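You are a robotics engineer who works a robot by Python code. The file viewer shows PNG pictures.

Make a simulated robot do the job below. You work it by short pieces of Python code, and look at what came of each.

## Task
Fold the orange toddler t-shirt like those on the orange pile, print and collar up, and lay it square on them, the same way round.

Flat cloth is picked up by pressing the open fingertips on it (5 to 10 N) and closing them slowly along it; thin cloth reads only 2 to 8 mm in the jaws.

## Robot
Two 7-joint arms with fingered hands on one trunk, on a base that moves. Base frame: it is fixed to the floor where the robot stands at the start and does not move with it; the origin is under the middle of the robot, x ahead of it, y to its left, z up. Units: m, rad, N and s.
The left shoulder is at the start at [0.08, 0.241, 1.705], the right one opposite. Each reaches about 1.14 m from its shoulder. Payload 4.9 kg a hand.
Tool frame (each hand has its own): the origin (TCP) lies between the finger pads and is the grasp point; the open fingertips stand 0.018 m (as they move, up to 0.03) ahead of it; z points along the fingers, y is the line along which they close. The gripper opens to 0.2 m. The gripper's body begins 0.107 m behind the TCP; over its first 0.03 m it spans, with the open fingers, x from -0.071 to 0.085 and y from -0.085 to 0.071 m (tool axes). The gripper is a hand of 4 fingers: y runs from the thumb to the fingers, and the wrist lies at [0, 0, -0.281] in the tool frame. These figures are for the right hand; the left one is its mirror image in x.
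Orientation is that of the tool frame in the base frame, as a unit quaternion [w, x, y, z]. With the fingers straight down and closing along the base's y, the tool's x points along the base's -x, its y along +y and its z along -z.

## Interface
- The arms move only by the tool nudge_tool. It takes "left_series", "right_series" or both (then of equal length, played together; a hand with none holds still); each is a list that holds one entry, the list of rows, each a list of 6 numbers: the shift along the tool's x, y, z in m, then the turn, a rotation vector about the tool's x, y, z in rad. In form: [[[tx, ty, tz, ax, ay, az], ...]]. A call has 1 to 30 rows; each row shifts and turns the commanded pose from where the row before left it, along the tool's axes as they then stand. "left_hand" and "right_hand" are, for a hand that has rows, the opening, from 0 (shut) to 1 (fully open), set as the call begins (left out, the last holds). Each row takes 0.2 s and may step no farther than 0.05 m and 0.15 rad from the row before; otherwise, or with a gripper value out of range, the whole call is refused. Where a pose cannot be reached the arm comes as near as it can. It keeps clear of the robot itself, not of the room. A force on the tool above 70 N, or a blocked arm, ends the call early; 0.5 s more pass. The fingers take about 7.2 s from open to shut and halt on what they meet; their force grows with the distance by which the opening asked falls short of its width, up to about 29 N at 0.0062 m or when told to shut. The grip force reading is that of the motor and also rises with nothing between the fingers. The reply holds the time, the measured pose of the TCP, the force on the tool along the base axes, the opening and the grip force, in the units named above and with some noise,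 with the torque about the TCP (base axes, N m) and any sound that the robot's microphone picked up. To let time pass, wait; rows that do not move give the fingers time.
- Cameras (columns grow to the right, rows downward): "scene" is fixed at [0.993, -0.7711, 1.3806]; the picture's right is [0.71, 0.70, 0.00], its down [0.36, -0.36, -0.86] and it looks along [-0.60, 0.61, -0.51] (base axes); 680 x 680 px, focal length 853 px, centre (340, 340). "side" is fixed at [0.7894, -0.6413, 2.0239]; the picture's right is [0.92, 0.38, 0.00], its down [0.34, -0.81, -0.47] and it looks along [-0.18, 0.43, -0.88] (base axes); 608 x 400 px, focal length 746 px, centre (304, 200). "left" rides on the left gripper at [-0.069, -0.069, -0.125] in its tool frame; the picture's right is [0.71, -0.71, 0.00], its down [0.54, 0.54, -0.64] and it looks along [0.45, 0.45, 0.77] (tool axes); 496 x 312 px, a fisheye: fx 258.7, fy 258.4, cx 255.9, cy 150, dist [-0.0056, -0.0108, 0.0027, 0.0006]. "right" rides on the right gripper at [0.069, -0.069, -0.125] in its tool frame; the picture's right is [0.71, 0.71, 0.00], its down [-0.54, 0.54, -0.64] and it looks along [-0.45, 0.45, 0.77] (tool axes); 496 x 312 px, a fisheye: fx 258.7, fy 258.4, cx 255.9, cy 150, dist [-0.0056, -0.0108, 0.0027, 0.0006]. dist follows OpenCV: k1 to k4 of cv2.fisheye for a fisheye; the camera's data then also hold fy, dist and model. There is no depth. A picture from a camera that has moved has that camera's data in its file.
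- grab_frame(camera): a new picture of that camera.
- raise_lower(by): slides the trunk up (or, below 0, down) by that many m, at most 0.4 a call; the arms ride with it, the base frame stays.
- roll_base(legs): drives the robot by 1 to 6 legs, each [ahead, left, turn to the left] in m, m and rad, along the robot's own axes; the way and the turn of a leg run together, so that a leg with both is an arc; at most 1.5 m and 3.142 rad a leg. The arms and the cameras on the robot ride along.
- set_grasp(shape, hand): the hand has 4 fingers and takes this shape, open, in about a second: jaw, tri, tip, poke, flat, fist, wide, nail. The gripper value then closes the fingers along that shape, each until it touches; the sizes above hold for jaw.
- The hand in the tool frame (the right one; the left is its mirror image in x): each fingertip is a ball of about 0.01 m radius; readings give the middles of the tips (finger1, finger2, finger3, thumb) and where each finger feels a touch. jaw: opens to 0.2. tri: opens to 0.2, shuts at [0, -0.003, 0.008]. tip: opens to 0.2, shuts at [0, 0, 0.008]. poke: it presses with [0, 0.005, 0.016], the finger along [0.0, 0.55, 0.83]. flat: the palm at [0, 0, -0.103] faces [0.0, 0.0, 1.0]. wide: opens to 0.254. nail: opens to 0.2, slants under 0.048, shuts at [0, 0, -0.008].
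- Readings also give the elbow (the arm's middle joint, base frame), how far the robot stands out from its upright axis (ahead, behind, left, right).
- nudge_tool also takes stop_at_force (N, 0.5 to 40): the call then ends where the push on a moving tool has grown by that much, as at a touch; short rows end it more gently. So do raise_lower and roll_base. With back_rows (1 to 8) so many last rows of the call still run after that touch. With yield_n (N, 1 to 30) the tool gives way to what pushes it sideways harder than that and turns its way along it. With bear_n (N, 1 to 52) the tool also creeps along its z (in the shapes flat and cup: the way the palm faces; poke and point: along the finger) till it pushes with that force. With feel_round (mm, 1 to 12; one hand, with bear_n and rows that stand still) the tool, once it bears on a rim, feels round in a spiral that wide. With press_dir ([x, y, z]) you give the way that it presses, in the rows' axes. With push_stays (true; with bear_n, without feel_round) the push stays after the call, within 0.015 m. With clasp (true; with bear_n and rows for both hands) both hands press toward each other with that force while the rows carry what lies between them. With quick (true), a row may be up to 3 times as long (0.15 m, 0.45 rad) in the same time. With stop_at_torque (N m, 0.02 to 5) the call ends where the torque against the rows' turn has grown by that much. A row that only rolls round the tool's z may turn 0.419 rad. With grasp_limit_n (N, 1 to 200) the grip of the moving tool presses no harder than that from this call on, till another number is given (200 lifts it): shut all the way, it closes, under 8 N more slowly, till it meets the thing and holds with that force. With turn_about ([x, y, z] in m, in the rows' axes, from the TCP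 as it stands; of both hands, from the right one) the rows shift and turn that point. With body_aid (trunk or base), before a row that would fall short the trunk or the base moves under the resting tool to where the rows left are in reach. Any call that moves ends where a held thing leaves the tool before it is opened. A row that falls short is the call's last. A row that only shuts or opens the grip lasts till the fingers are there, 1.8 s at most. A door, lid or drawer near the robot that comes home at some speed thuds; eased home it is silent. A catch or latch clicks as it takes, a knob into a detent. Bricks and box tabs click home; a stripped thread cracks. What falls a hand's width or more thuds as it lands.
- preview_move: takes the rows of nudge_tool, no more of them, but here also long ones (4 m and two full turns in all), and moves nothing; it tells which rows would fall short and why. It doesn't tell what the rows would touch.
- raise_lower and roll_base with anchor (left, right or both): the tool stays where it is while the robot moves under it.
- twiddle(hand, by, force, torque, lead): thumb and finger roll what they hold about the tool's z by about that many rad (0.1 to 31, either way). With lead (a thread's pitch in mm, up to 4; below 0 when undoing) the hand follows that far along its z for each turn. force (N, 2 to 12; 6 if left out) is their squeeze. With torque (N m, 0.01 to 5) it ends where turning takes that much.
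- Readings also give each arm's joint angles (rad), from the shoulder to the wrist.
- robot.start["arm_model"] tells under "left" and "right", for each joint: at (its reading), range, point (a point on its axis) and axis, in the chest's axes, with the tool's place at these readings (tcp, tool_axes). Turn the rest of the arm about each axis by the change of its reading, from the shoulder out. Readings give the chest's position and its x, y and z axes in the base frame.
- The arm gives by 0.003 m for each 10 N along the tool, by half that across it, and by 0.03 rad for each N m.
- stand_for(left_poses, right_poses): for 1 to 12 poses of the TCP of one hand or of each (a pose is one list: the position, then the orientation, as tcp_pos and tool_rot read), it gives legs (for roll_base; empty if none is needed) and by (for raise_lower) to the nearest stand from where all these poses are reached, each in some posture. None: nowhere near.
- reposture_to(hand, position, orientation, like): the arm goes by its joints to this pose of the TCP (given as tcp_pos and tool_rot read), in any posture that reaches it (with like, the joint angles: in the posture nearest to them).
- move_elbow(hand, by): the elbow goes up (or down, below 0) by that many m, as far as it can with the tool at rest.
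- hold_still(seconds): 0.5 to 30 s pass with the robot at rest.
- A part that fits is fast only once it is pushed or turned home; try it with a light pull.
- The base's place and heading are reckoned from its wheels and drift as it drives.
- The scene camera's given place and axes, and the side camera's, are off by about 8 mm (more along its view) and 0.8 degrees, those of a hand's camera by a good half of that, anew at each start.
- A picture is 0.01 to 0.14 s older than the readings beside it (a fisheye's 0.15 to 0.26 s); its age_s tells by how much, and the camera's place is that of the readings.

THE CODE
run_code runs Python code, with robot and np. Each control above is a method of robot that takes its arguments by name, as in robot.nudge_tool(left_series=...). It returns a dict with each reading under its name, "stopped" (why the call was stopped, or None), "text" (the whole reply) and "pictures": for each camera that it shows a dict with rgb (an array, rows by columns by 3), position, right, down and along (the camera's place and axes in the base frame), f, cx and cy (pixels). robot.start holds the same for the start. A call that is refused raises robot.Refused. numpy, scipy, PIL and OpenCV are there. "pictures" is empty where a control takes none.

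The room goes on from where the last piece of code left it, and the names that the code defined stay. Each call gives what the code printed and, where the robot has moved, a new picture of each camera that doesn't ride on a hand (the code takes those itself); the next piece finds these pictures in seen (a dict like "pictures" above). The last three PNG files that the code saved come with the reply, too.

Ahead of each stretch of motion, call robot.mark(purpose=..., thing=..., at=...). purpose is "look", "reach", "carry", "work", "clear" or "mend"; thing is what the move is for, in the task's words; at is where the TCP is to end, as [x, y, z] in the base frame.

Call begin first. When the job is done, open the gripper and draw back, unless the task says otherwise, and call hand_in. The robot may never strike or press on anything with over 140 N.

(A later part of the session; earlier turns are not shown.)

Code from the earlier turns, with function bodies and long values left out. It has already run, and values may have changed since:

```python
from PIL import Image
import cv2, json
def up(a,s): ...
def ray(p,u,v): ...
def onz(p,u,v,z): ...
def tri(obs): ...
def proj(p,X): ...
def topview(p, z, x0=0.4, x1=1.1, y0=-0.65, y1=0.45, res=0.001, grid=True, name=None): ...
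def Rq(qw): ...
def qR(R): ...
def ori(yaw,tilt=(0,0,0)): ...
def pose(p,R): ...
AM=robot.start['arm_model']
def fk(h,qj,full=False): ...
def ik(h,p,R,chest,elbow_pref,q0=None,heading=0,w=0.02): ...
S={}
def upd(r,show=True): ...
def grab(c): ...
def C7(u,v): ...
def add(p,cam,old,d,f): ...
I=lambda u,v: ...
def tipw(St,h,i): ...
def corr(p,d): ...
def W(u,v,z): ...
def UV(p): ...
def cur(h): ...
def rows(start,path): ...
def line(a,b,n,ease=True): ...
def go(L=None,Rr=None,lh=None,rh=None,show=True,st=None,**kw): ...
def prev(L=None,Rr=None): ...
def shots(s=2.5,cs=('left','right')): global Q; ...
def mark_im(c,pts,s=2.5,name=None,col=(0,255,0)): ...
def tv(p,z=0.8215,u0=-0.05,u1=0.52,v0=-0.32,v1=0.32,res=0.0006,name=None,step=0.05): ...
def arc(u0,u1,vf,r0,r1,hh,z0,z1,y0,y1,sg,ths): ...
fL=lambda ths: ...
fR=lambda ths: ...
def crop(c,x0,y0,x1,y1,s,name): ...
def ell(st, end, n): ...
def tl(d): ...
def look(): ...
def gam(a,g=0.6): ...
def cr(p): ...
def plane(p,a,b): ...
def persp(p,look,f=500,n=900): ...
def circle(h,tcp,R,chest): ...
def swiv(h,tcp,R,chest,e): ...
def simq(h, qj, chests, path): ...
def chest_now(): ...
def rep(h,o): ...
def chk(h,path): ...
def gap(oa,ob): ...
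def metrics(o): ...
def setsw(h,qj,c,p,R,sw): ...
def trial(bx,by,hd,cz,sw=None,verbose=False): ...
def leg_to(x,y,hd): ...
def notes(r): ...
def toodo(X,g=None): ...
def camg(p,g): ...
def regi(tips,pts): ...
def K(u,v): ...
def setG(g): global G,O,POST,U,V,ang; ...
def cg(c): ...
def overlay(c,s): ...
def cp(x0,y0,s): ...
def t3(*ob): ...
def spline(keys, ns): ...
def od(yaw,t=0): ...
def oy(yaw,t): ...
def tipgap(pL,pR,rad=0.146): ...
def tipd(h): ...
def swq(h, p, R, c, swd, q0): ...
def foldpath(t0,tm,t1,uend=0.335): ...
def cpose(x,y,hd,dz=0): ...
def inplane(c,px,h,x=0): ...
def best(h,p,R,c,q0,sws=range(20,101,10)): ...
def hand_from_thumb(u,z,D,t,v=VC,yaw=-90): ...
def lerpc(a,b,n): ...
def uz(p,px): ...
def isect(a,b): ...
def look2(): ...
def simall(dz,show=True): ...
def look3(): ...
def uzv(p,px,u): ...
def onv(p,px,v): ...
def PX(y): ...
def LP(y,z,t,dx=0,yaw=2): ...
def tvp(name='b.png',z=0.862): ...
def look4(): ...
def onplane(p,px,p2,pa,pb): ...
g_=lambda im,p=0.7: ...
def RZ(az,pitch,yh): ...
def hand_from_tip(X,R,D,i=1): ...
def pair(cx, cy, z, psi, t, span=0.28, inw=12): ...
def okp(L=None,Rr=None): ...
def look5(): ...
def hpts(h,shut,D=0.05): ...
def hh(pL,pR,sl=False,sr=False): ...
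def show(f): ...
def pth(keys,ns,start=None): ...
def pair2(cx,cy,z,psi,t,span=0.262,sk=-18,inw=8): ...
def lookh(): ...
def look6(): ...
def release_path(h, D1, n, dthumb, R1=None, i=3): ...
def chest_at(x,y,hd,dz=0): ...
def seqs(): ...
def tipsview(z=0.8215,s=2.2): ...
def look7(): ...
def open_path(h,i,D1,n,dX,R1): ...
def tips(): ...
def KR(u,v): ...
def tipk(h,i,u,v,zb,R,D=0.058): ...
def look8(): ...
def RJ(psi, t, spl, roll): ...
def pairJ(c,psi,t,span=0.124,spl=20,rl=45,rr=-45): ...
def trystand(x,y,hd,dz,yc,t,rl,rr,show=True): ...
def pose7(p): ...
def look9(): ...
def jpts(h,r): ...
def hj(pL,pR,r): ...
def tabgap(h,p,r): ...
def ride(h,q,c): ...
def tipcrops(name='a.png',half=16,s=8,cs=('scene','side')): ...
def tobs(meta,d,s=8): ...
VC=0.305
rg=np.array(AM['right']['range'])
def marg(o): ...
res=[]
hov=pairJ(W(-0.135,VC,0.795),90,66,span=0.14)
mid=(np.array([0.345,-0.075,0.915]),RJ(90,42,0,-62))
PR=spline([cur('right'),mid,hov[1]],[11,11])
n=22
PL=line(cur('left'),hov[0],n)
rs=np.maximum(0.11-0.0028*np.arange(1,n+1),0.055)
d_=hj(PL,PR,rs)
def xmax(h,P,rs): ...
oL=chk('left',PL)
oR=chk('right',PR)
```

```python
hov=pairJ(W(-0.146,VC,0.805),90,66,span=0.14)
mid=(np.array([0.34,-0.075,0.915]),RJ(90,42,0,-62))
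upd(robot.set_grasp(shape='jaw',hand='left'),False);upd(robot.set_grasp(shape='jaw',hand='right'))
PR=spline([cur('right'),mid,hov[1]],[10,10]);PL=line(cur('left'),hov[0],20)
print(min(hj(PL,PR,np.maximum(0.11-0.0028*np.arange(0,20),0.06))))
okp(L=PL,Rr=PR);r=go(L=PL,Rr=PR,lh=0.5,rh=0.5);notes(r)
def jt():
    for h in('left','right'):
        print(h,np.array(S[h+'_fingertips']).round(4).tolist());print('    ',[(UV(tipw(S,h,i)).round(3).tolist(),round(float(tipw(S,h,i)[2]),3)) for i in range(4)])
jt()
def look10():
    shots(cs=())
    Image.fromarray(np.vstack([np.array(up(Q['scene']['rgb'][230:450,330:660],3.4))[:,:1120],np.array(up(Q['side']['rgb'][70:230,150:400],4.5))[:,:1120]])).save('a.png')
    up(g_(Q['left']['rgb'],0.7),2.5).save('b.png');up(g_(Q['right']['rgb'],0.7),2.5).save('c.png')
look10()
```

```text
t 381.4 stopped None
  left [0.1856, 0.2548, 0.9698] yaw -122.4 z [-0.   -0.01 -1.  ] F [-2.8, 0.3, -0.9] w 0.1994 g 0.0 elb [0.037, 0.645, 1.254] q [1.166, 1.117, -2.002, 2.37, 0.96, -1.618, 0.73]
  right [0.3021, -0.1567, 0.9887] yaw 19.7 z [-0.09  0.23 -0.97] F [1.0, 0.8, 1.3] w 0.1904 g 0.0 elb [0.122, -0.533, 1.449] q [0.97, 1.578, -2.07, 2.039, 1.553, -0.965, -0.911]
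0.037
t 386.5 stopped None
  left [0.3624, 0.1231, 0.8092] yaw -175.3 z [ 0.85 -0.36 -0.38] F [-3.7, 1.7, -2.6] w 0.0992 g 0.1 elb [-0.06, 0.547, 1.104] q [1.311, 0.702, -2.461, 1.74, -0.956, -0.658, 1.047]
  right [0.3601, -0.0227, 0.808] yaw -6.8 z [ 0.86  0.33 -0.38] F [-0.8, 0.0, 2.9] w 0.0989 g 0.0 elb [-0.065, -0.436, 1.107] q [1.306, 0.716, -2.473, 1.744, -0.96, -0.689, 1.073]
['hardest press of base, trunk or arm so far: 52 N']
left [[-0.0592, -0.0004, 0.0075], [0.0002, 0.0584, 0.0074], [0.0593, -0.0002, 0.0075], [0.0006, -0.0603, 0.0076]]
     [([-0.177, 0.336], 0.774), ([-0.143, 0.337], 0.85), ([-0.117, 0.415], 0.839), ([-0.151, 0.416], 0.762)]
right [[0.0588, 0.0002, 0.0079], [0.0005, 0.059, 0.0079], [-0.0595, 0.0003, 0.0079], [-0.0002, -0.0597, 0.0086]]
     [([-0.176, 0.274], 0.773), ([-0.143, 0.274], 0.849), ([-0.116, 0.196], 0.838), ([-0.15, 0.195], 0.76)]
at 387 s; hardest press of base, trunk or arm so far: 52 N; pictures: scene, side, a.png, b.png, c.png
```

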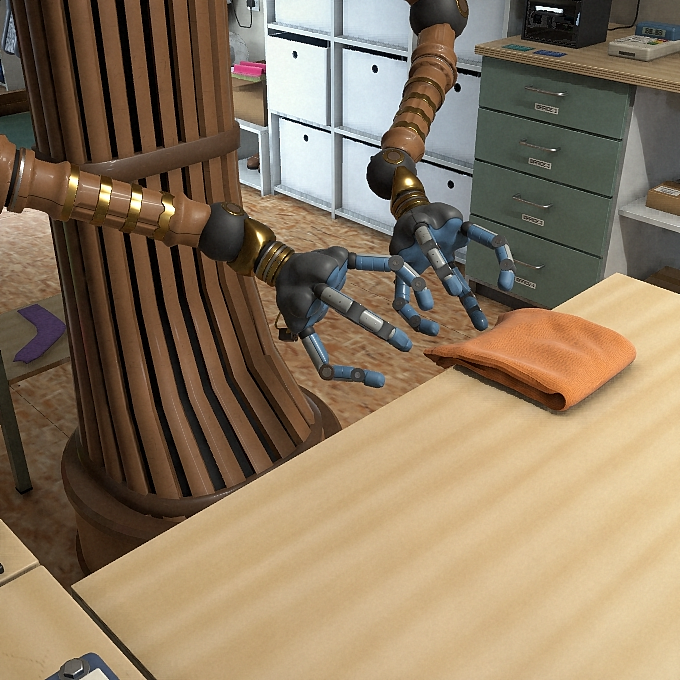

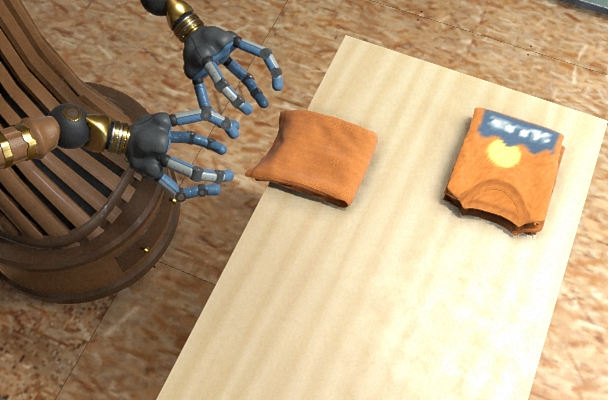

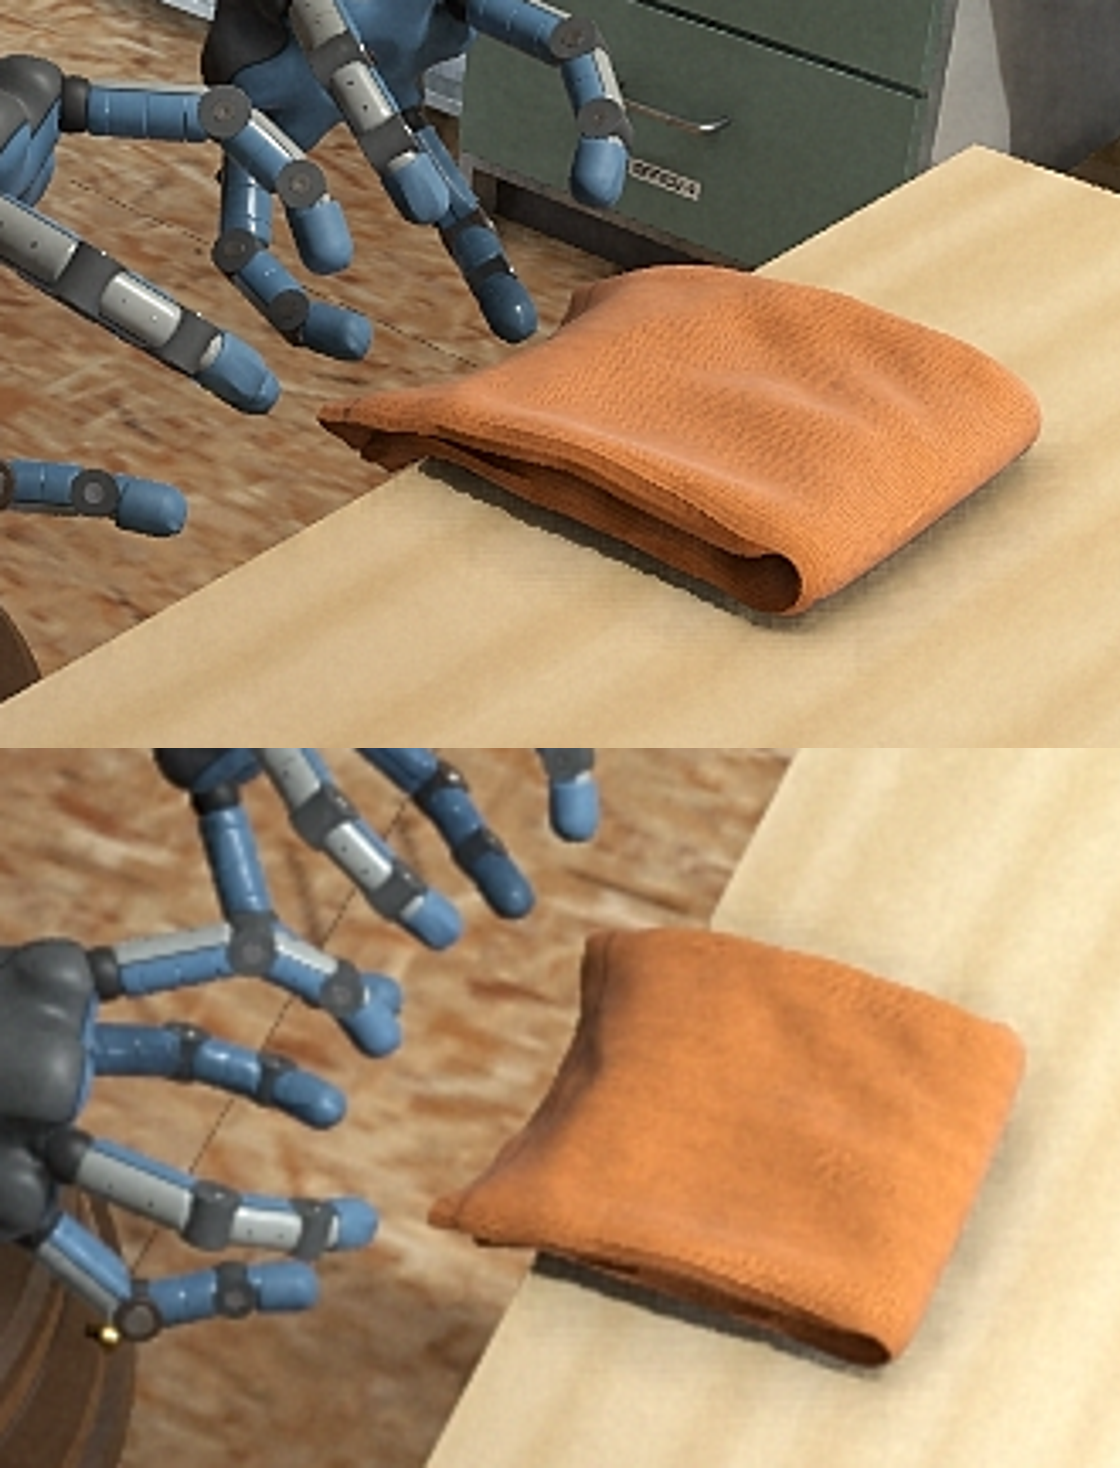

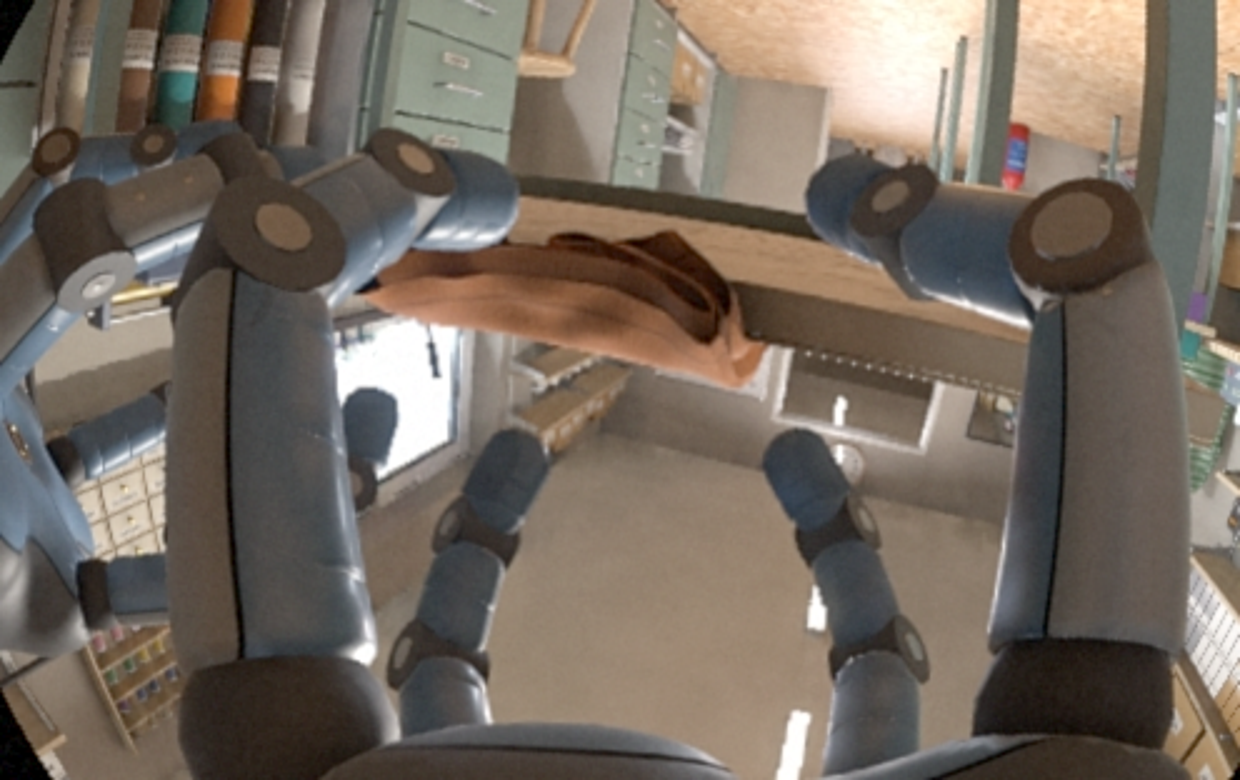

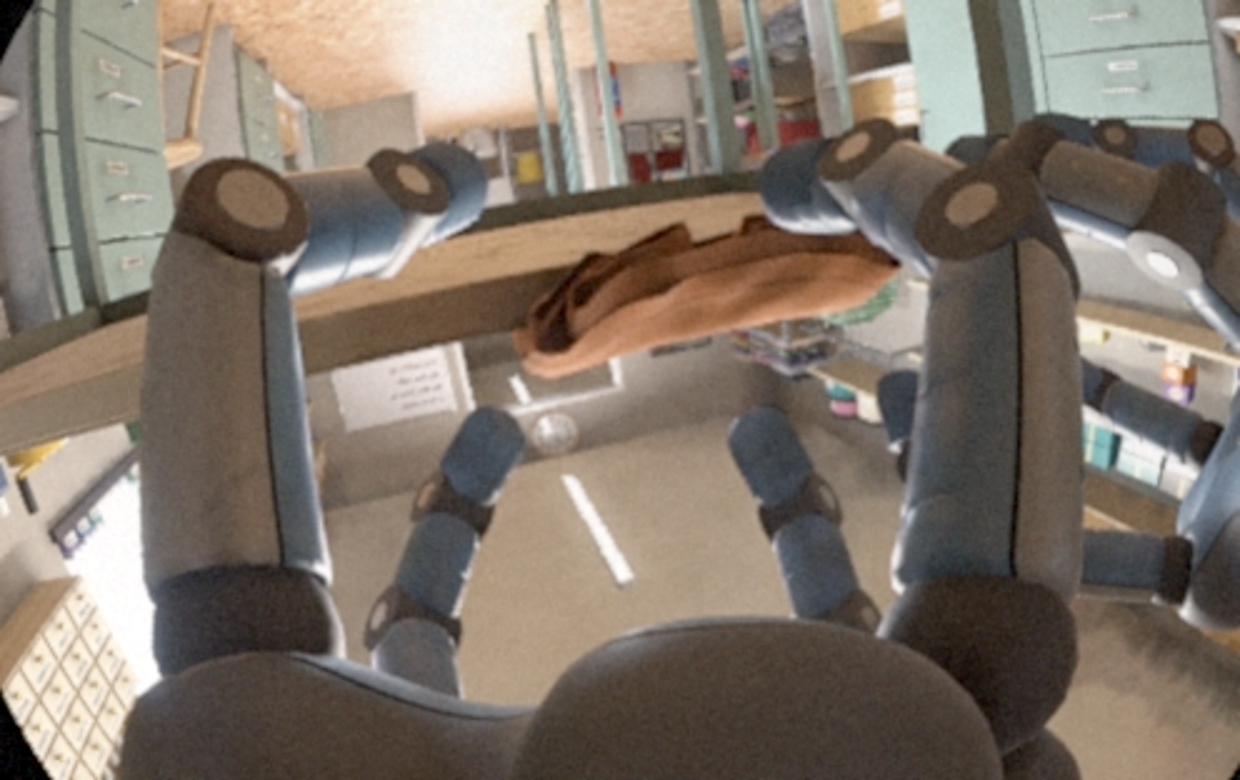

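```python
def vcam(p,target,f=1800,w=1200,h=560,upv=(0,0,1)):
    a=np.array(target)-p['position'];a/=np.linalg.norm(a);r_=np.cross(a,upv);r_/=np.linalg.norm(r_);d=np.cross(a,r_)
    vc=dict(position=np.array(p['position']),right=r_,down=d,along=a,f=f,cx=w/2,cy=h/2)
    xs,ys=np.meshgrid((np.arange(w)-w/2)/f,(np.arange(h)-h/2)/f)
    X=vc['position']+a+xs.reshape(-1,1)*r_+ys.reshape(-1,1)*d
    uv=proj(p,X).astype(np.float32)
    vc['rgb']=cv2.remap(np.ascontiguousarray(p['rgb']),uv[:,0].reshape(h,w),uv[:,1].reshape(h,w),cv2.INTER_CUBIC);return vc
def avg(c,n=6):
    ps=[cg(c) for _ in range(n)];p=dict(ps[0]);p['rgb']=np.mean([q['rgb'] for q in ps],0).round().astype(np.uint8);return p
AL,AR=avg('left'),avg('right')
VL=vcam(AL,W(-0.07,VC,0.805),f=1500);VR=vcam(AR,W(-0.07,VC,0.805),f=1500)
ims=[]
for v_ in(VL,VR):
    im=np.array(g_(v_['rgb'],0.55))
    for z in(0.8184,0.797):
        for uv in proj(v_,np.array([W(-0.0455,v,z) for v in np.arange(0.15,0.46,0.01)])): cv2.circle(im,(int(uv[0]),int(uv[1])),2,(0,255,0),-1)
    ims.append(im)
Image.fromarray(np.vstack(ims)).save('a.png');meta=tipcrops('b.png')
```

```text
at 387 s; hardest press of base, trunk or arm so far: 52 N; pictures: a.png, b.png
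```

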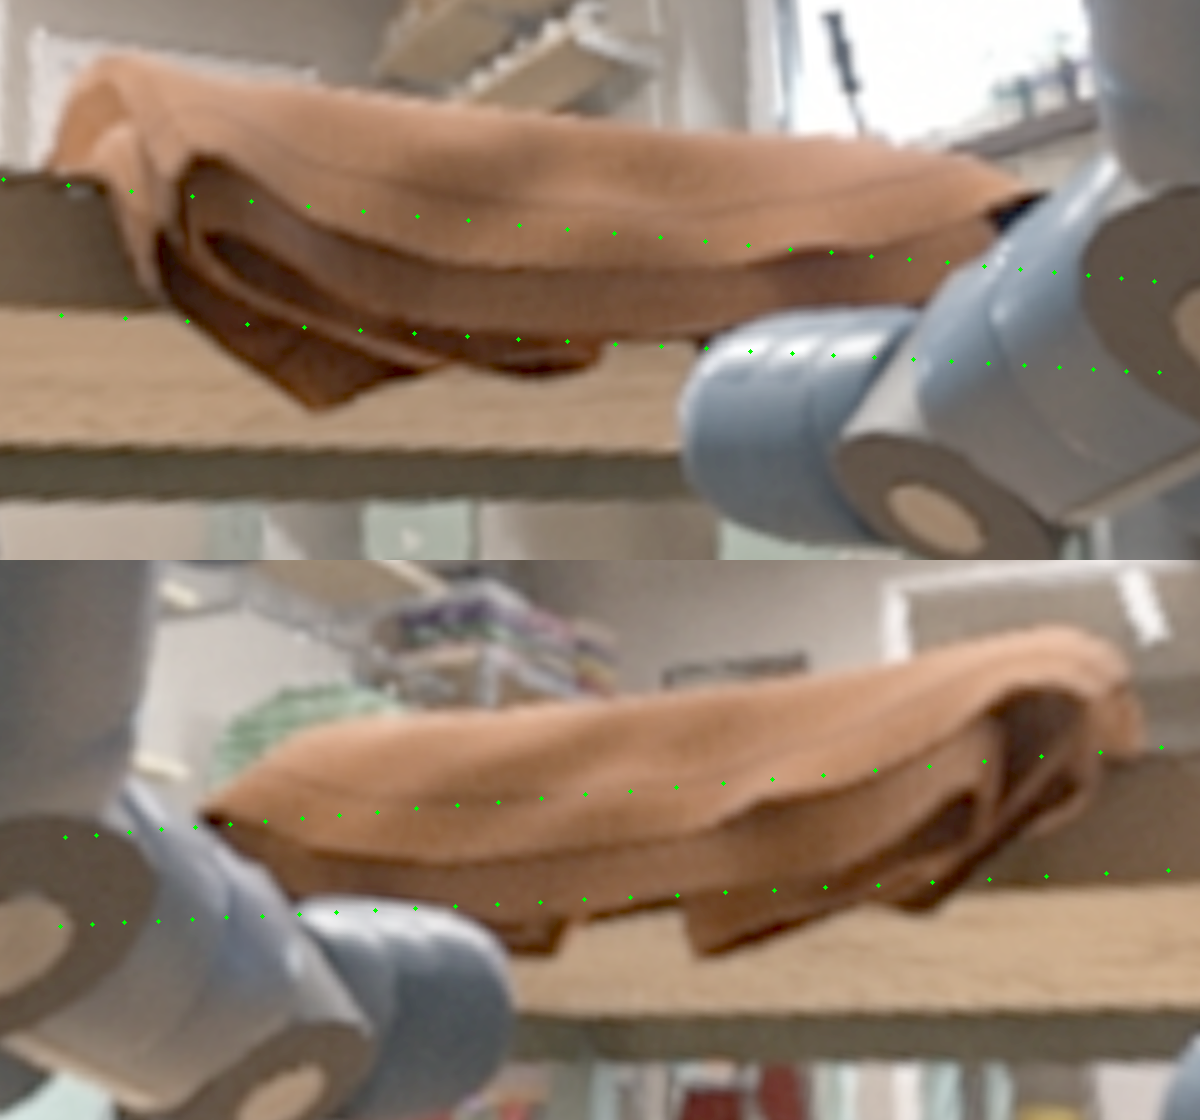

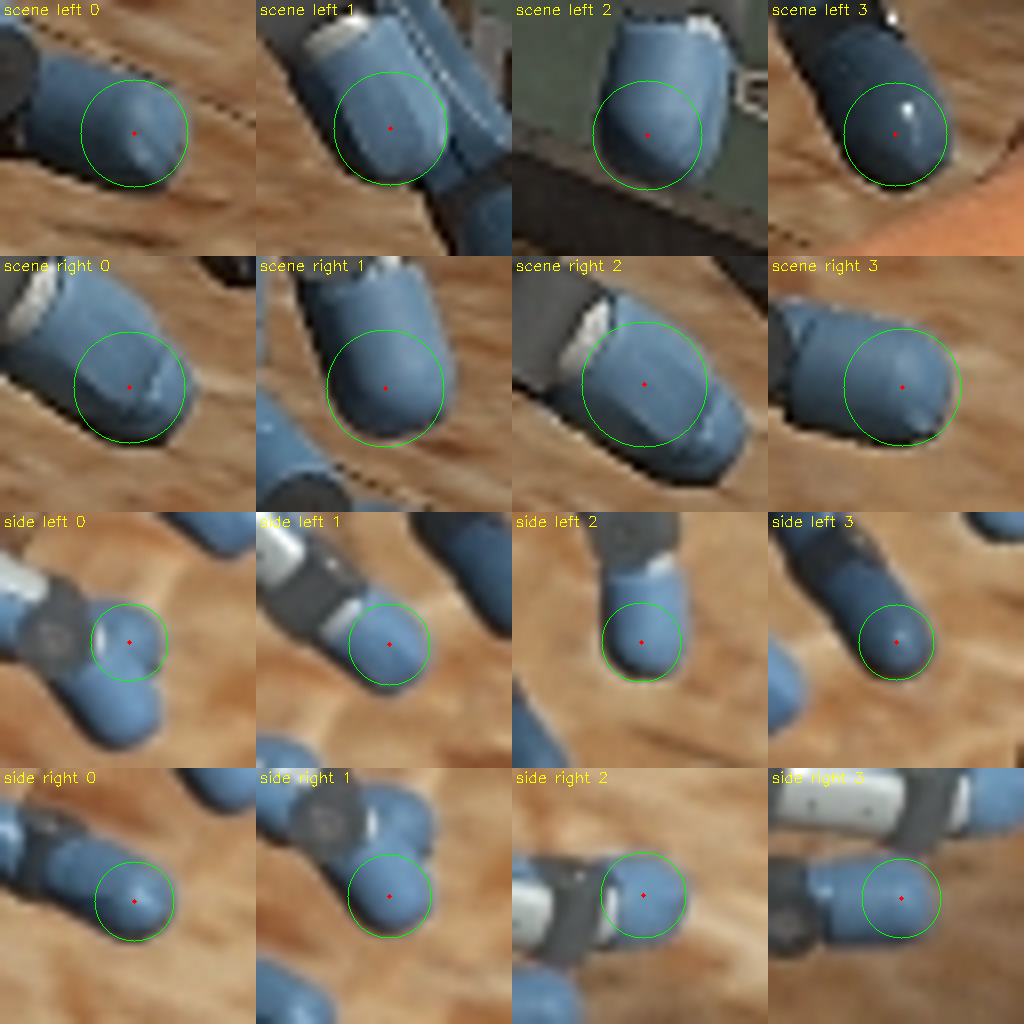

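```python
def epi(pa,uv,pb):
    o,d=ray(pa,*uv)
    return [(round(u,3),np.r_[UV(X),X[2]].round(3).tolist(),proj(pb,X)[0].round().tolist()) for u in(-0.095,-0.085,-0.075,-0.065,-0.055) for X in [o+d*((W(u,VC,0)[0]-o[0])/d[0])]]
print('flap corner',t3((VL,600,365),(VR,556,393)))
print('hem L',t3((VL,195,155),(VR,205,258)))
print('hem R',t3((VL,1040,192),(VR,1045,128)))
print('hem notch',t3((VL,750,265),(VR,720,265)))
print('hem R fixed',t3((Q['scene'],423,352.5),(Q['side'],245.5,174.5)))
for nm,pa,uv,pb in(('L neck',VL,(320,408),VR),('R neck',VR,(930,350),VL),('R flap',VR,(700,395),VL),('L shoulder',VL,(160,295),VR),('R shoulder',VR,(1085,245),VL)):
    print(nm)
    for e in epi(pa,uv,pb): print('   ',e)
```

```text
flap corner (array([-0.0792,  0.3094,  0.7866]), [0.0027, 0.0027])
hem L (array([-0.092 ,  0.3783,  0.8128]), [0.0019, 0.0019])
hem R (array([-0.0882,  0.2227,  0.8225]), [0.002, 0.002])
hem notch (array([-0.0769,  0.2791,  0.8067]), [0.0017, 0.0017])
hem R fixed (array([-0.0931,  0.2178,  0.818 ]), [0.0007, 0.0007])
L neck
    (-0.095, [-0.096, 0.361, 0.78], [260.0, 419.0])
    (-0.085, [-0.086, 0.358, 0.78], [306.0, 417.0])
    (-0.075, [-0.076, 0.355, 0.781], [349.0, 416.0])
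    (-0.065, [-0.066, 0.352, 0.782], [391.0, 415.0])
    (-0.055, [-0.056, 0.35, 0.783], [430.0, 413.0])
R neck
    (-0.095, [-0.094, 0.24, 0.787], [995.0, 386.0])
    (-0.085, [-0.084, 0.242, 0.788], [948.0, 384.0])
    (-0.075, [-0.074, 0.244, 0.789], [904.0, 382.0])
    (-0.065, [-0.064, 0.246, 0.79], [862.0, 381.0])
    (-0.055, [-0.054, 0.249, 0.791], [822.0, 379.0])
R flap
    (-0.095, [-0.094, 0.276, 0.782], [825.0, 412.0])
    (-0.085, [-0.085, 0.28, 0.782], [772.0, 410.0])
    (-0.075, [-0.075, 0.284, 0.783], [722.0, 409.0])
    (-0.065, [-0.065, 0.288, 0.784], [674.0, 408.0])
    (-0.055, [-0.055, 0.292, 0.785], [629.0, 406.0])
L shoulder
    (-0.095, [-0.096, 0.383, 0.794], [165.0, 344.0])
    (-0.085, [-0.086, 0.381, 0.796], [208.0, 342.0])
    (-0.075, [-0.076, 0.38, 0.797], [248.0, 339.0])
    (-0.065, [-0.066, 0.378, 0.798], [286.0, 337.0])
    (-0.055, [-0.056, 0.376, 0.8], [322.0, 334.0])
R shoulder
    (-0.095, [-0.094, 0.217, 0.801], [1088.0, 313.0])
    (-0.085, [-0.084, 0.218, 0.803], [1044.0, 310.0])
    (-0.075, [-0.074, 0.22, 0.805], [1003.0, 308.0])
    (-0.065, [-0.064, 0.221, 0.806], [964.0, 305.0])
    (-0.055, [-0.054, 0.222, 0.808], [928.0, 303.0])
at 387 s; hardest press of base, trunk or arm so far: 52 N; pictures: none, as the robot has not moved
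```

```python
VC=0.300;XF=W(-0.0455,VC,0)[0]
def jtips(p,h,r):
    s_=-1 if h=='left' else 1
    X=p[0]+p[1].apply([[s_*r,0,0.008],[0,r,0.008],[-s_*r,0,0.008],[0,-r,0.008]])   # lower inner, upper inner, upper outer, lower outer
    return np.array([np.r_[UV(x),x[2]] for x in X])
def PJ(u,z,t,span,spl,v=None): return pairJ(W(u,VC if v is None else v,z),90,t,span=span,spl=spl)
for t in(72,78,84):
  for spl in(10,14):
    A1=PJ(-0.105,0.803,t-3,0.138,spl+2);A2=PJ(-0.050,0.803,t,0.136,spl)
    PL,PR=pth([A1,A2],[5,6]);oL=simq('left',S['left_joint angles'],chest_now(),PL);oR=simq('right',S['right_joint angles'],chest_now(),PR)
    print(t,spl,'marg %.2f %.2f'%(marg(oL),marg(oR)),oL[-1][0].round(2),'hh',min(hj(PL,PR,0.06)),'tab',tabgap('left',A2[0],0.06),jtips(A2[0],'left',0.06).round(3).tolist())
    print('     ',robot.preview_move(left_series=[rows(cur('left'),PL)],right_series=[rows(cur('right'),PR)])['text'].split('\n')[0])
```

```text
72 10 marg 0.13 0.11 [ 1.14  0.49 -2.15  1.49 -1.05 -0.69  0.99] hh 0.008 tab 0.0127 [[-0.07, 0.326, 0.765], [-0.044, 0.326, 0.846], [-0.03, 0.41, 0.841], [-0.056, 0.41, 0.76]]
      every row is in reach
72 14 marg 0.13 0.11 [ 1.15  0.53 -2.17  1.49 -1.08 -0.62  1.05] hh 0.017 tab 0.0118 [[-0.073, 0.327, 0.766], [-0.047, 0.327, 0.847], [-0.027, 0.409, 0.84], [-0.053, 0.409, 0.759]]
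      every row is in reach
78 10 marg 0.12 0.11 [ 1.17  0.44 -2.16  1.41 -1.32 -0.68  1.18] hh 0.008 tab 0.0146 [[-0.066, 0.326, 0.763], [-0.048, 0.326, 0.846], [-0.034, 0.41, 0.843], [-0.052, 0.41, 0.76]]
      every row is in reach
78 14 marg 0.12 0.11 [ 1.16  0.48 -2.17  1.41 -1.36 -0.63  1.25] hh 0.017 tab 0.014 [[-0.069, 0.327, 0.764], [-0.051, 0.327, 0.847], [-0.031, 0.409, 0.842], [-0.049, 0.409, 0.759]]
      every row is in reach
84 10 marg 0.12 0.10 [ 1.14  0.41 -2.14  1.31 -1.56 -0.73  1.37] hh 0.008 tab 0.016 [[-0.062, 0.326, 0.762], [-0.053, 0.326, 0.846], [-0.038, 0.41, 0.844], [-0.047, 0.41, 0.76]]
      every row is in reach
84 14 marg 0.12 0.10 [ 1.12  0.46 -2.16  1.32 -1.6  -0.7   1.45] hh 0.017 tab 0.0157 [[-0.065, 0.327, 0.762], [-0.056, 0.327, 0.846], [-0.035, 0.409, 0.844], [-0.044, 0.409, 0.76]]
      every row is in reach
at 387 s; hardest press of base, trunk or arm so far: 52 N; pictures: scene, side
```

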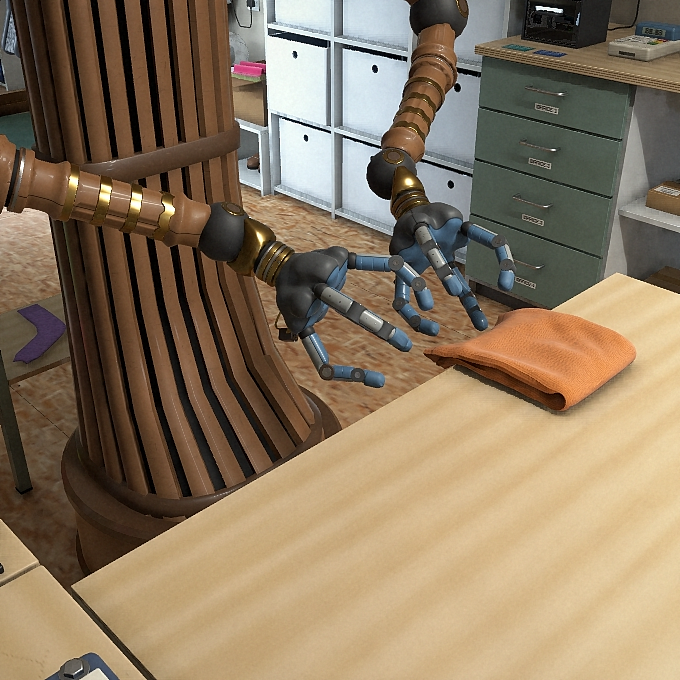

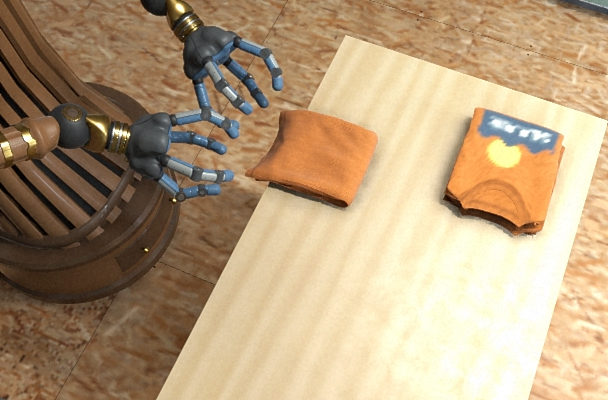

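```python
A1=PJ(-0.105,0.808,75,0.138,15);A2=PJ(-0.049,0.8085,80,0.136,12)
PL,PR=pth([A1,A2],[4,6]);print(min(hj(PL,PR,0.06)),jtips(A2[0],'left',0.06).round(3).tolist());okp(L=PL,Rr=PR)
r=go(L=PL,Rr=PR);notes(r);jt()
def look11(tu=-0.06,tz=0.805,f=1100):
    global VL,VR
    shots(cs=())
    Image.fromarray(np.vstack([np.array(up(Q['scene']['rgb'][230:450,330:660],3.4))[:,:1120],np.array(up(Q['side']['rgb'][70:230,150:400],4.5))[:,:1120]])).save('a.png')
    VL=vcam(avg('left',4),W(tu,VC+0.02,tz),f=f,h=640);VR=vcam(avg('right',4),W(tu,VC-0.02,tz),f=f,h=640)
    Image.fromarray(np.vstack([g_(VL['rgb'],0.55),g_(VR['rgb'],0.55)])).save('b.png')
look11()
```

```text
0.012 [[-0.065, 0.326, 0.768], [-0.05, 0.326, 0.852], [-0.033, 0.41, 0.849], [-0.048, 0.41, 0.765]]
t 389.0 stopped None
  left [0.4592, 0.113, 0.8097] yaw 177.2 z [ 0.96 -0.22 -0.17] F [-3.8, 2.0, -2.4] w 0.0992 g 0.0 elb [-0.052, 0.452, 1.056] q [1.169, 0.469, -2.182, 1.415, -1.398, -0.682, 1.264]
  right [0.4562, -0.0267, 0.8098] yaw 0.8 z [ 0.97  0.19 -0.17] F [-2.9, -0.4, -0.7] w 0.0989 g 0.0 elb [-0.054, -0.353, 1.063] q [1.182, 0.51, -2.22, 1.431, -1.374, -0.724, 1.283]
['hardest press of base, trunk or arm so far: 52 N']
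left [[-0.0592, -0.0004, 0.0075], [0.0002, 0.0584, 0.0074], [0.0593, -0.0002, 0.0075], [0.0006, -0.0603, 0.0076]]
     [([-0.065, 0.327], 0.769), ([-0.05, 0.328], 0.851), ([-0.033, 0.409], 0.848), ([-0.048, 0.41], 0.765)]
right [[0.0588, 0.0002, 0.0079], [0.0005, 0.059, 0.0079], [-0.0595, 0.0003, 0.0079], [-0.0002, -0.0597, 0.0086]]
     [([-0.065, 0.272], 0.769), ([-0.051, 0.273], 0.851), ([-0.034, 0.191], 0.849), ([-0.047, 0.19], 0.765)]
at 389 s; hardest press of base, trunk or arm so far: 52 N; pictures: scene, side, a.png, b.png
```

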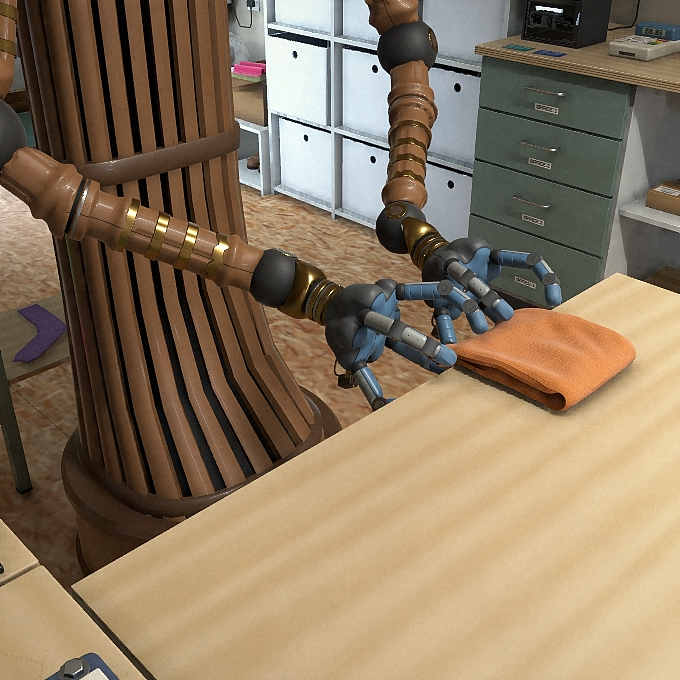

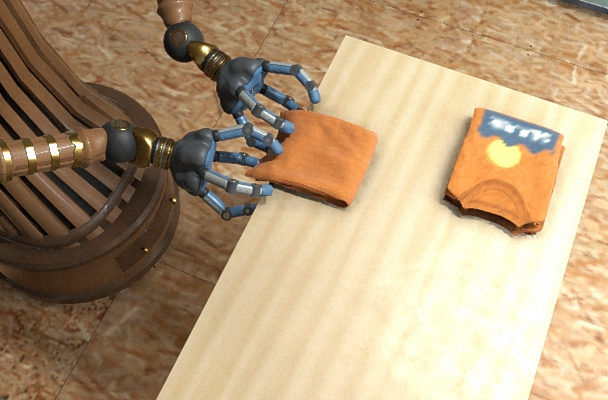

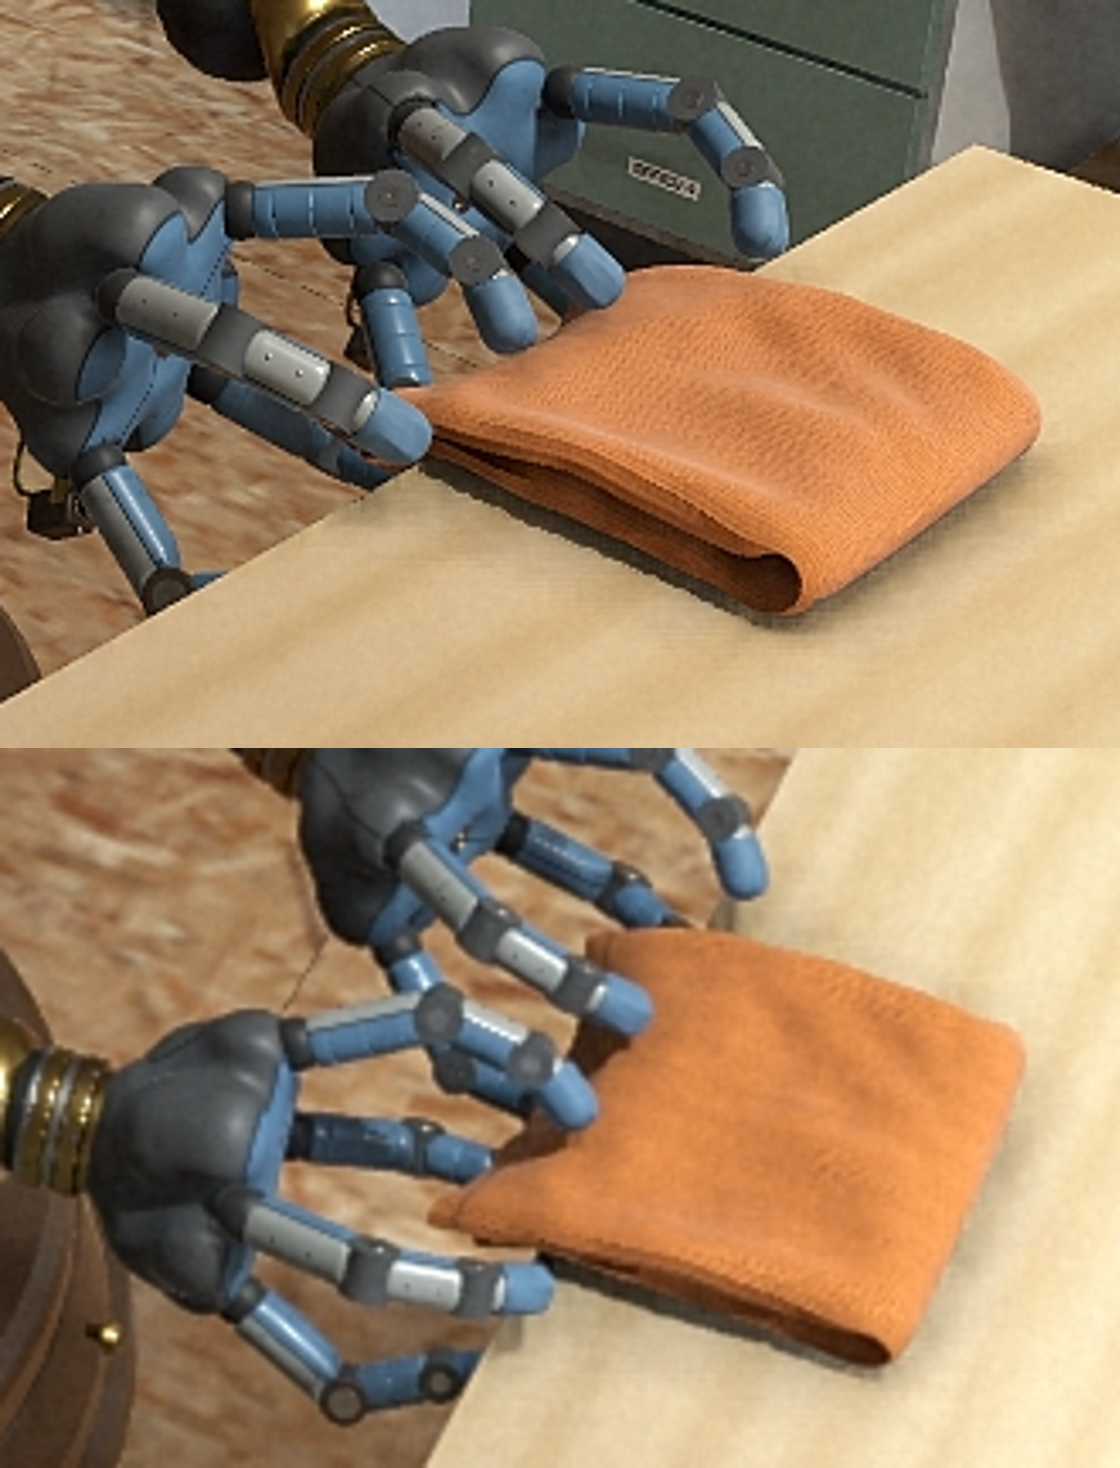

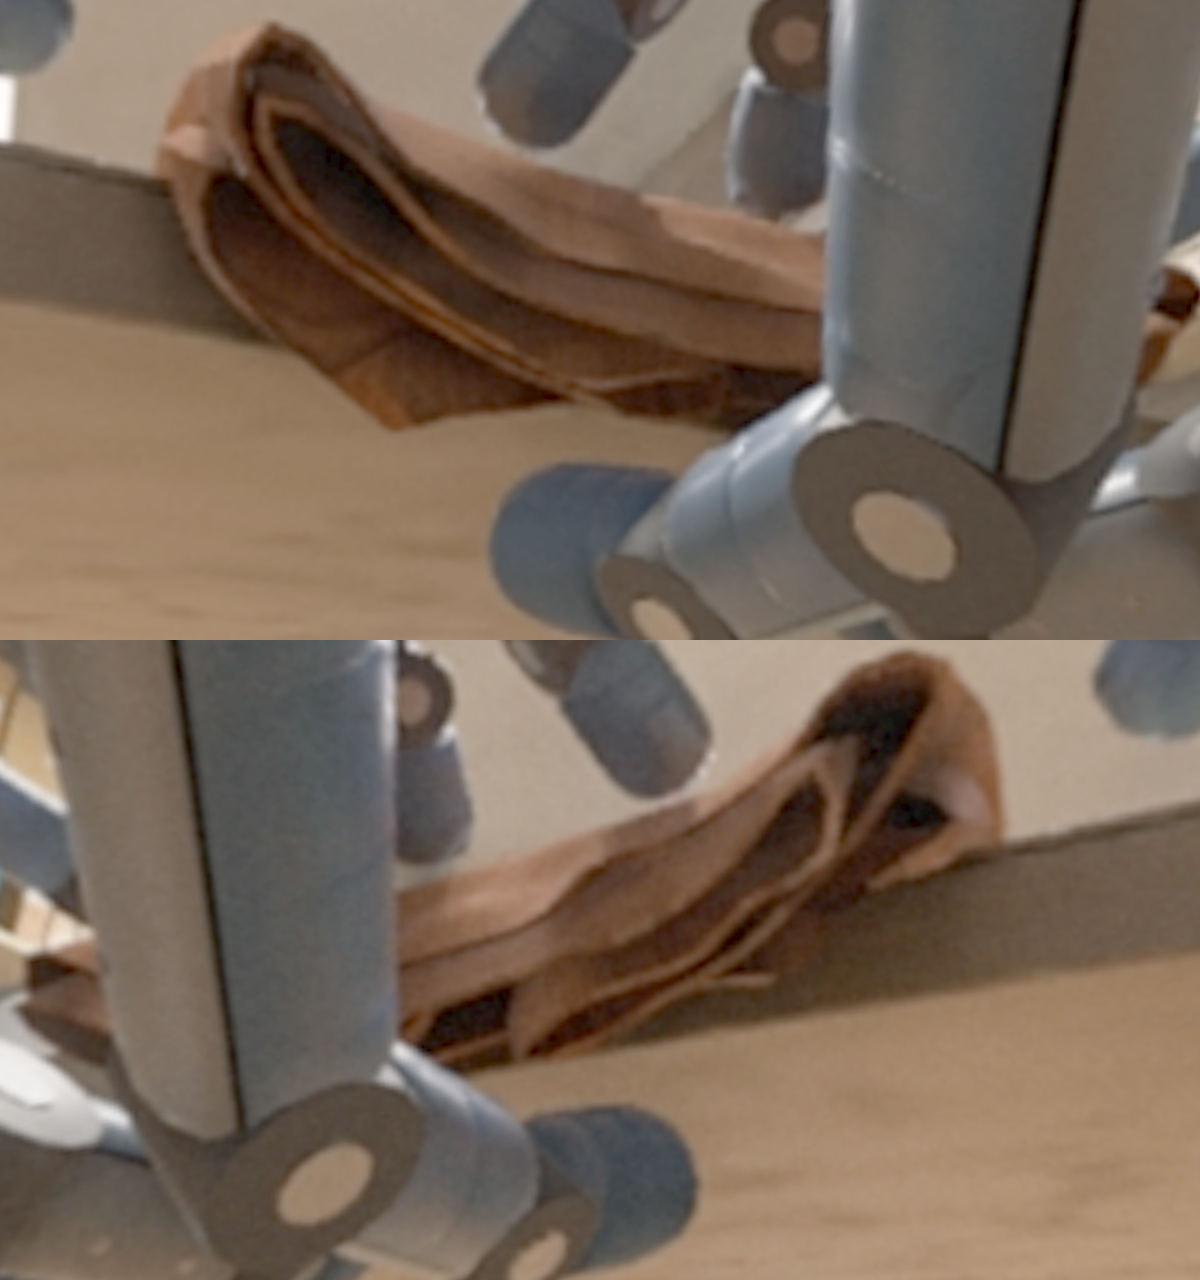

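```python
VL0=vcam(AL,W(-0.07,0.305,0.805),f=1500);VR0=vcam(AR,W(-0.07,0.305,0.805),f=1500)
print('L neck',t3((VL0,320,408),(VL,398,428)))
print('R neck',t3((VR0,930,350),(VR,772,342)))
print('R flap',t3((VR0,700,395),(VR,522,415)))
print('L flap',t3((VL0,600,365),(VR0,556,393),(VL,715,415)))
print('L hem',t3((VL0,195,155),(VL,268,45),(VR,30,325)))
print('R hem',t3((VR0,1045,128),(VR,910,32),(VL0,1040,192)))
print('L shoulder',t3((VL0,160,295),(VL,215,270)))
for nm,p,uv in(('L side at edge',VL,(165,178)),('R side at edge',VR,(1003,205))):
    o,d=ray(p,*uv);X=o+d*((XF-o[0])/d[0]);print(nm,UV(X),X[2].round(3))
```

```text
L neck (array([-0.0609,  0.3507,  0.7821]), [0.0004, 0.0004])
R neck (array([-0.0748,  0.2452,  0.7889]), [0.0012, 0.0012])
R flap (array([-0.0801,  0.282 ,  0.7826]), [0.0003, 0.0003])
L flap (array([-0.0771,  0.31  ,  0.7865]), [0.0033, 0.0024, 0.0014])
L hem (array([-0.0924,  0.3786,  0.8125]), [0.0021, 0.0012, 0.0013])
R hem (array([-0.0874,  0.2219,  0.8227]), [0.0022, 0.0009, 0.0021])
L shoulder (array([-0.06  ,  0.3764,  0.7993]), [0.0006, 0.0006])
L side at edge [-0.047   0.3832] 0.819
R side at edge [-0.044   0.2166] 0.818
at 389 s; hardest press of base, trunk or arm so far: 52 N; pictures: none, as the robot has not moved
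```

```python
def T0(u,lat,z,t,spl,r,vc=None):
    out=[]
    for h,s_ in(('left',1),('right',-1)):
        R=RJ(90,t,-s_*spl,45*s_);X=W(u,(VC if vc is None else vc)+s_*lat,z);out.append((X-R.apply([-s_*r,0,0.008]),R))
    return out
VC=0.299
K1=[(-0.061,0.030,0.7675,80.5,10.5,0.0625),(-0.054,0.035,0.7665,81,8,0.0655),(-0.048,0.043,0.7665,82,5,0.067),(-0.046,0.049,0.768,82,2.5,0.067),(-0.046,0.051,0.772,82,1.5,0.067)]
P1=[T0(*k) for k in K1];PL=[p[0] for p in P1];PR=[p[1] for p in P1]
print(hj(PL,PR,[k[5] for k in K1]),[tabgap('left',p,k[5]) for p,k in zip(PL,K1)]);print(jtips(PL[-1],'left',0.067).round(3).tolist())
K2=[(-0.049,0.051,0.779),(-0.055,0.051,0.786),(-0.061,0.051,0.793),(-0.063,0.051,0.801),(-0.061,0.051,0.810),(-0.0595,0.051,0.819),(-0.058,0.051,0.827),(-0.054,0.050,0.833)]
r2=[0.067-0.0028*(i+1) for i in range(8)];t2=np.linspace(81.5,76,8);s2=np.linspace(1.5,3,8)
P2=[T0(*k,t,s,r_) for k,t,s,r_ in zip(K2,t2,s2,r2)];PL2=[p[0] for p in P2];PR2=[p[1] for p in P2]
print(hj(PL2,PR2,r2),[tabgap('left',p,r_) for p,r_ in zip(PL2,r2)]);print(jtips(PL2[-1],'left',r2[-1]).round(3).tolist())
chk('left',PL+PL2);chk('right',PR+PR2);okp(L=PL+PL2,Rr=PR+PR2)
```

```text
[0.018, 0.025, 0.036, 0.042, 0.044] [0.0222, 0.0215, 0.0206, 0.019, 0.015]
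[[-0.046, 0.35, 0.772], [-0.033, 0.35, 0.866], [-0.03, 0.445, 0.865], [-0.044, 0.445, 0.772]]
[0.042, 0.041, 0.039, 0.038, 0.036, 0.035, 0.033, 0.028] [0.0082, 0.0023, 0.0013, 0.0023, 0.0003, -0.0012, 0.0007, 0.0042]
[[-0.054, 0.349, 0.833], [-0.039, 0.349, 0.894], [-0.036, 0.412, 0.893], [-0.051, 0.412, 0.832]]
left end q [ 1.26  0.42 -2.16  1.61 -1.06 -0.79  0.82] elbow [-0.073  0.442  1.048] post 0.811 min y 0.420 min z 1.042 |j6| 0.81 j4 1.37..1.61 j1 1.16..1.27 j3 2.21 j7 1.26 err 0.000
right end q [ 1.28  0.47 -2.2   1.63 -1.04 -0.83  0.87] elbow [-0.074 -0.346  1.058] post 0.551 min y -0.349 min z 1.050 |j6| 0.85 j4 1.39..1.63 j1 1.18..1.29 j3 2.24 j7 1.29 err 0.000
at 389 s; hardest press of base, trunk or arm so far: 52 N; pictures: scene, side
```

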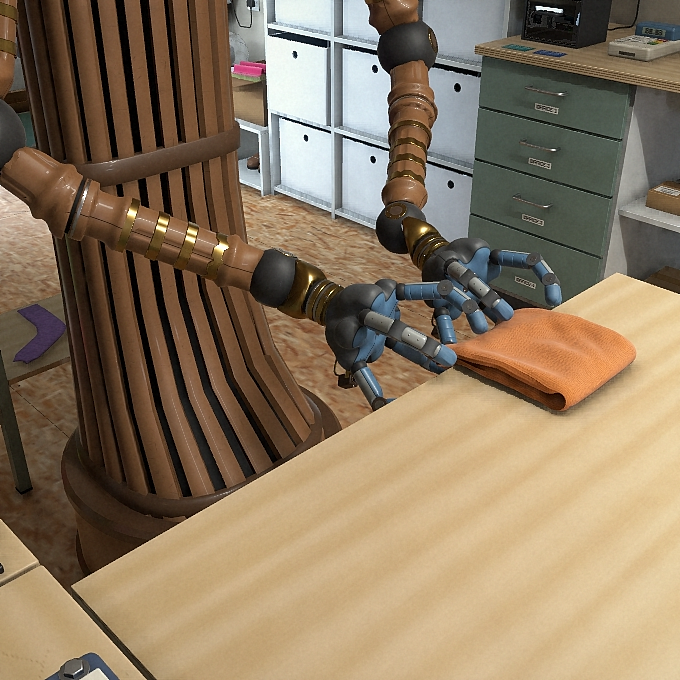

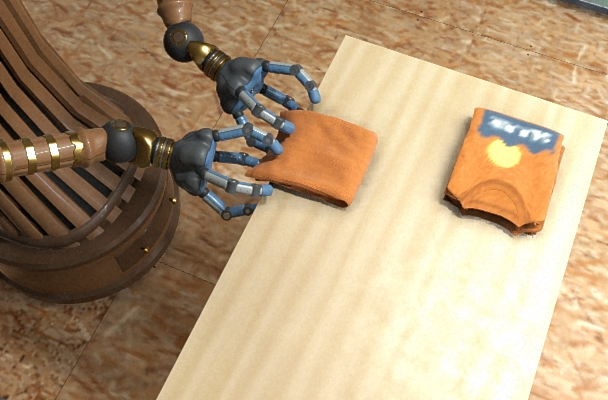

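```python
r=go(L=PL,Rr=PR,lh=0.57,rh=0.57);notes(r);jt();look11()
```

```text
t 390.6 stopped None
  left [0.4696, 0.1402, 0.8198] yaw -174.7 z [ 0.99 -0.05 -0.14] F [-4.1, 1.5, -2.8] w 0.1126 g 0.1 elb [-0.066, 0.424, 1.044] q [1.192, 0.387, -2.129, 1.398, -1.384, -0.806, 1.166]
  right [0.467, -0.0567, 0.8192] yaw -7.7 z [ 0.99  0.01 -0.14] F [-0.8, 0.8, -2.2] w 0.113 g 0.1 elb [-0.068, -0.326, 1.05] q [1.208, 0.431, -2.168, 1.415, -1.346, -0.843, 1.178]
['hardest press of base, trunk or arm so far: 52 N']
left [[-0.0662, 0.0002, 0.0079], [0.0006, 0.0662, 0.0077], [0.066, 0.0, 0.0083], [-0.0002, -0.0659, 0.0076]]
     [([-0.047, 0.35], 0.773), ([-0.034, 0.35], 0.866), ([-0.03, 0.444], 0.865), ([-0.044, 0.443], 0.772)]
right [[0.0663, 0.0007, 0.0075], [0.0001, 0.0661, 0.0078], [-0.0655, -0.0001, 0.0079], [0.0004, -0.0661, 0.0078]]
     [([-0.046, 0.248], 0.772), ([-0.032, 0.247], 0.865), ([-0.03, 0.154], 0.864), ([-0.043, 0.154], 0.771)]
at 391 s; hardest press of base, trunk or arm so far: 52 N; pictures: scene, side, a.png, b.png
```

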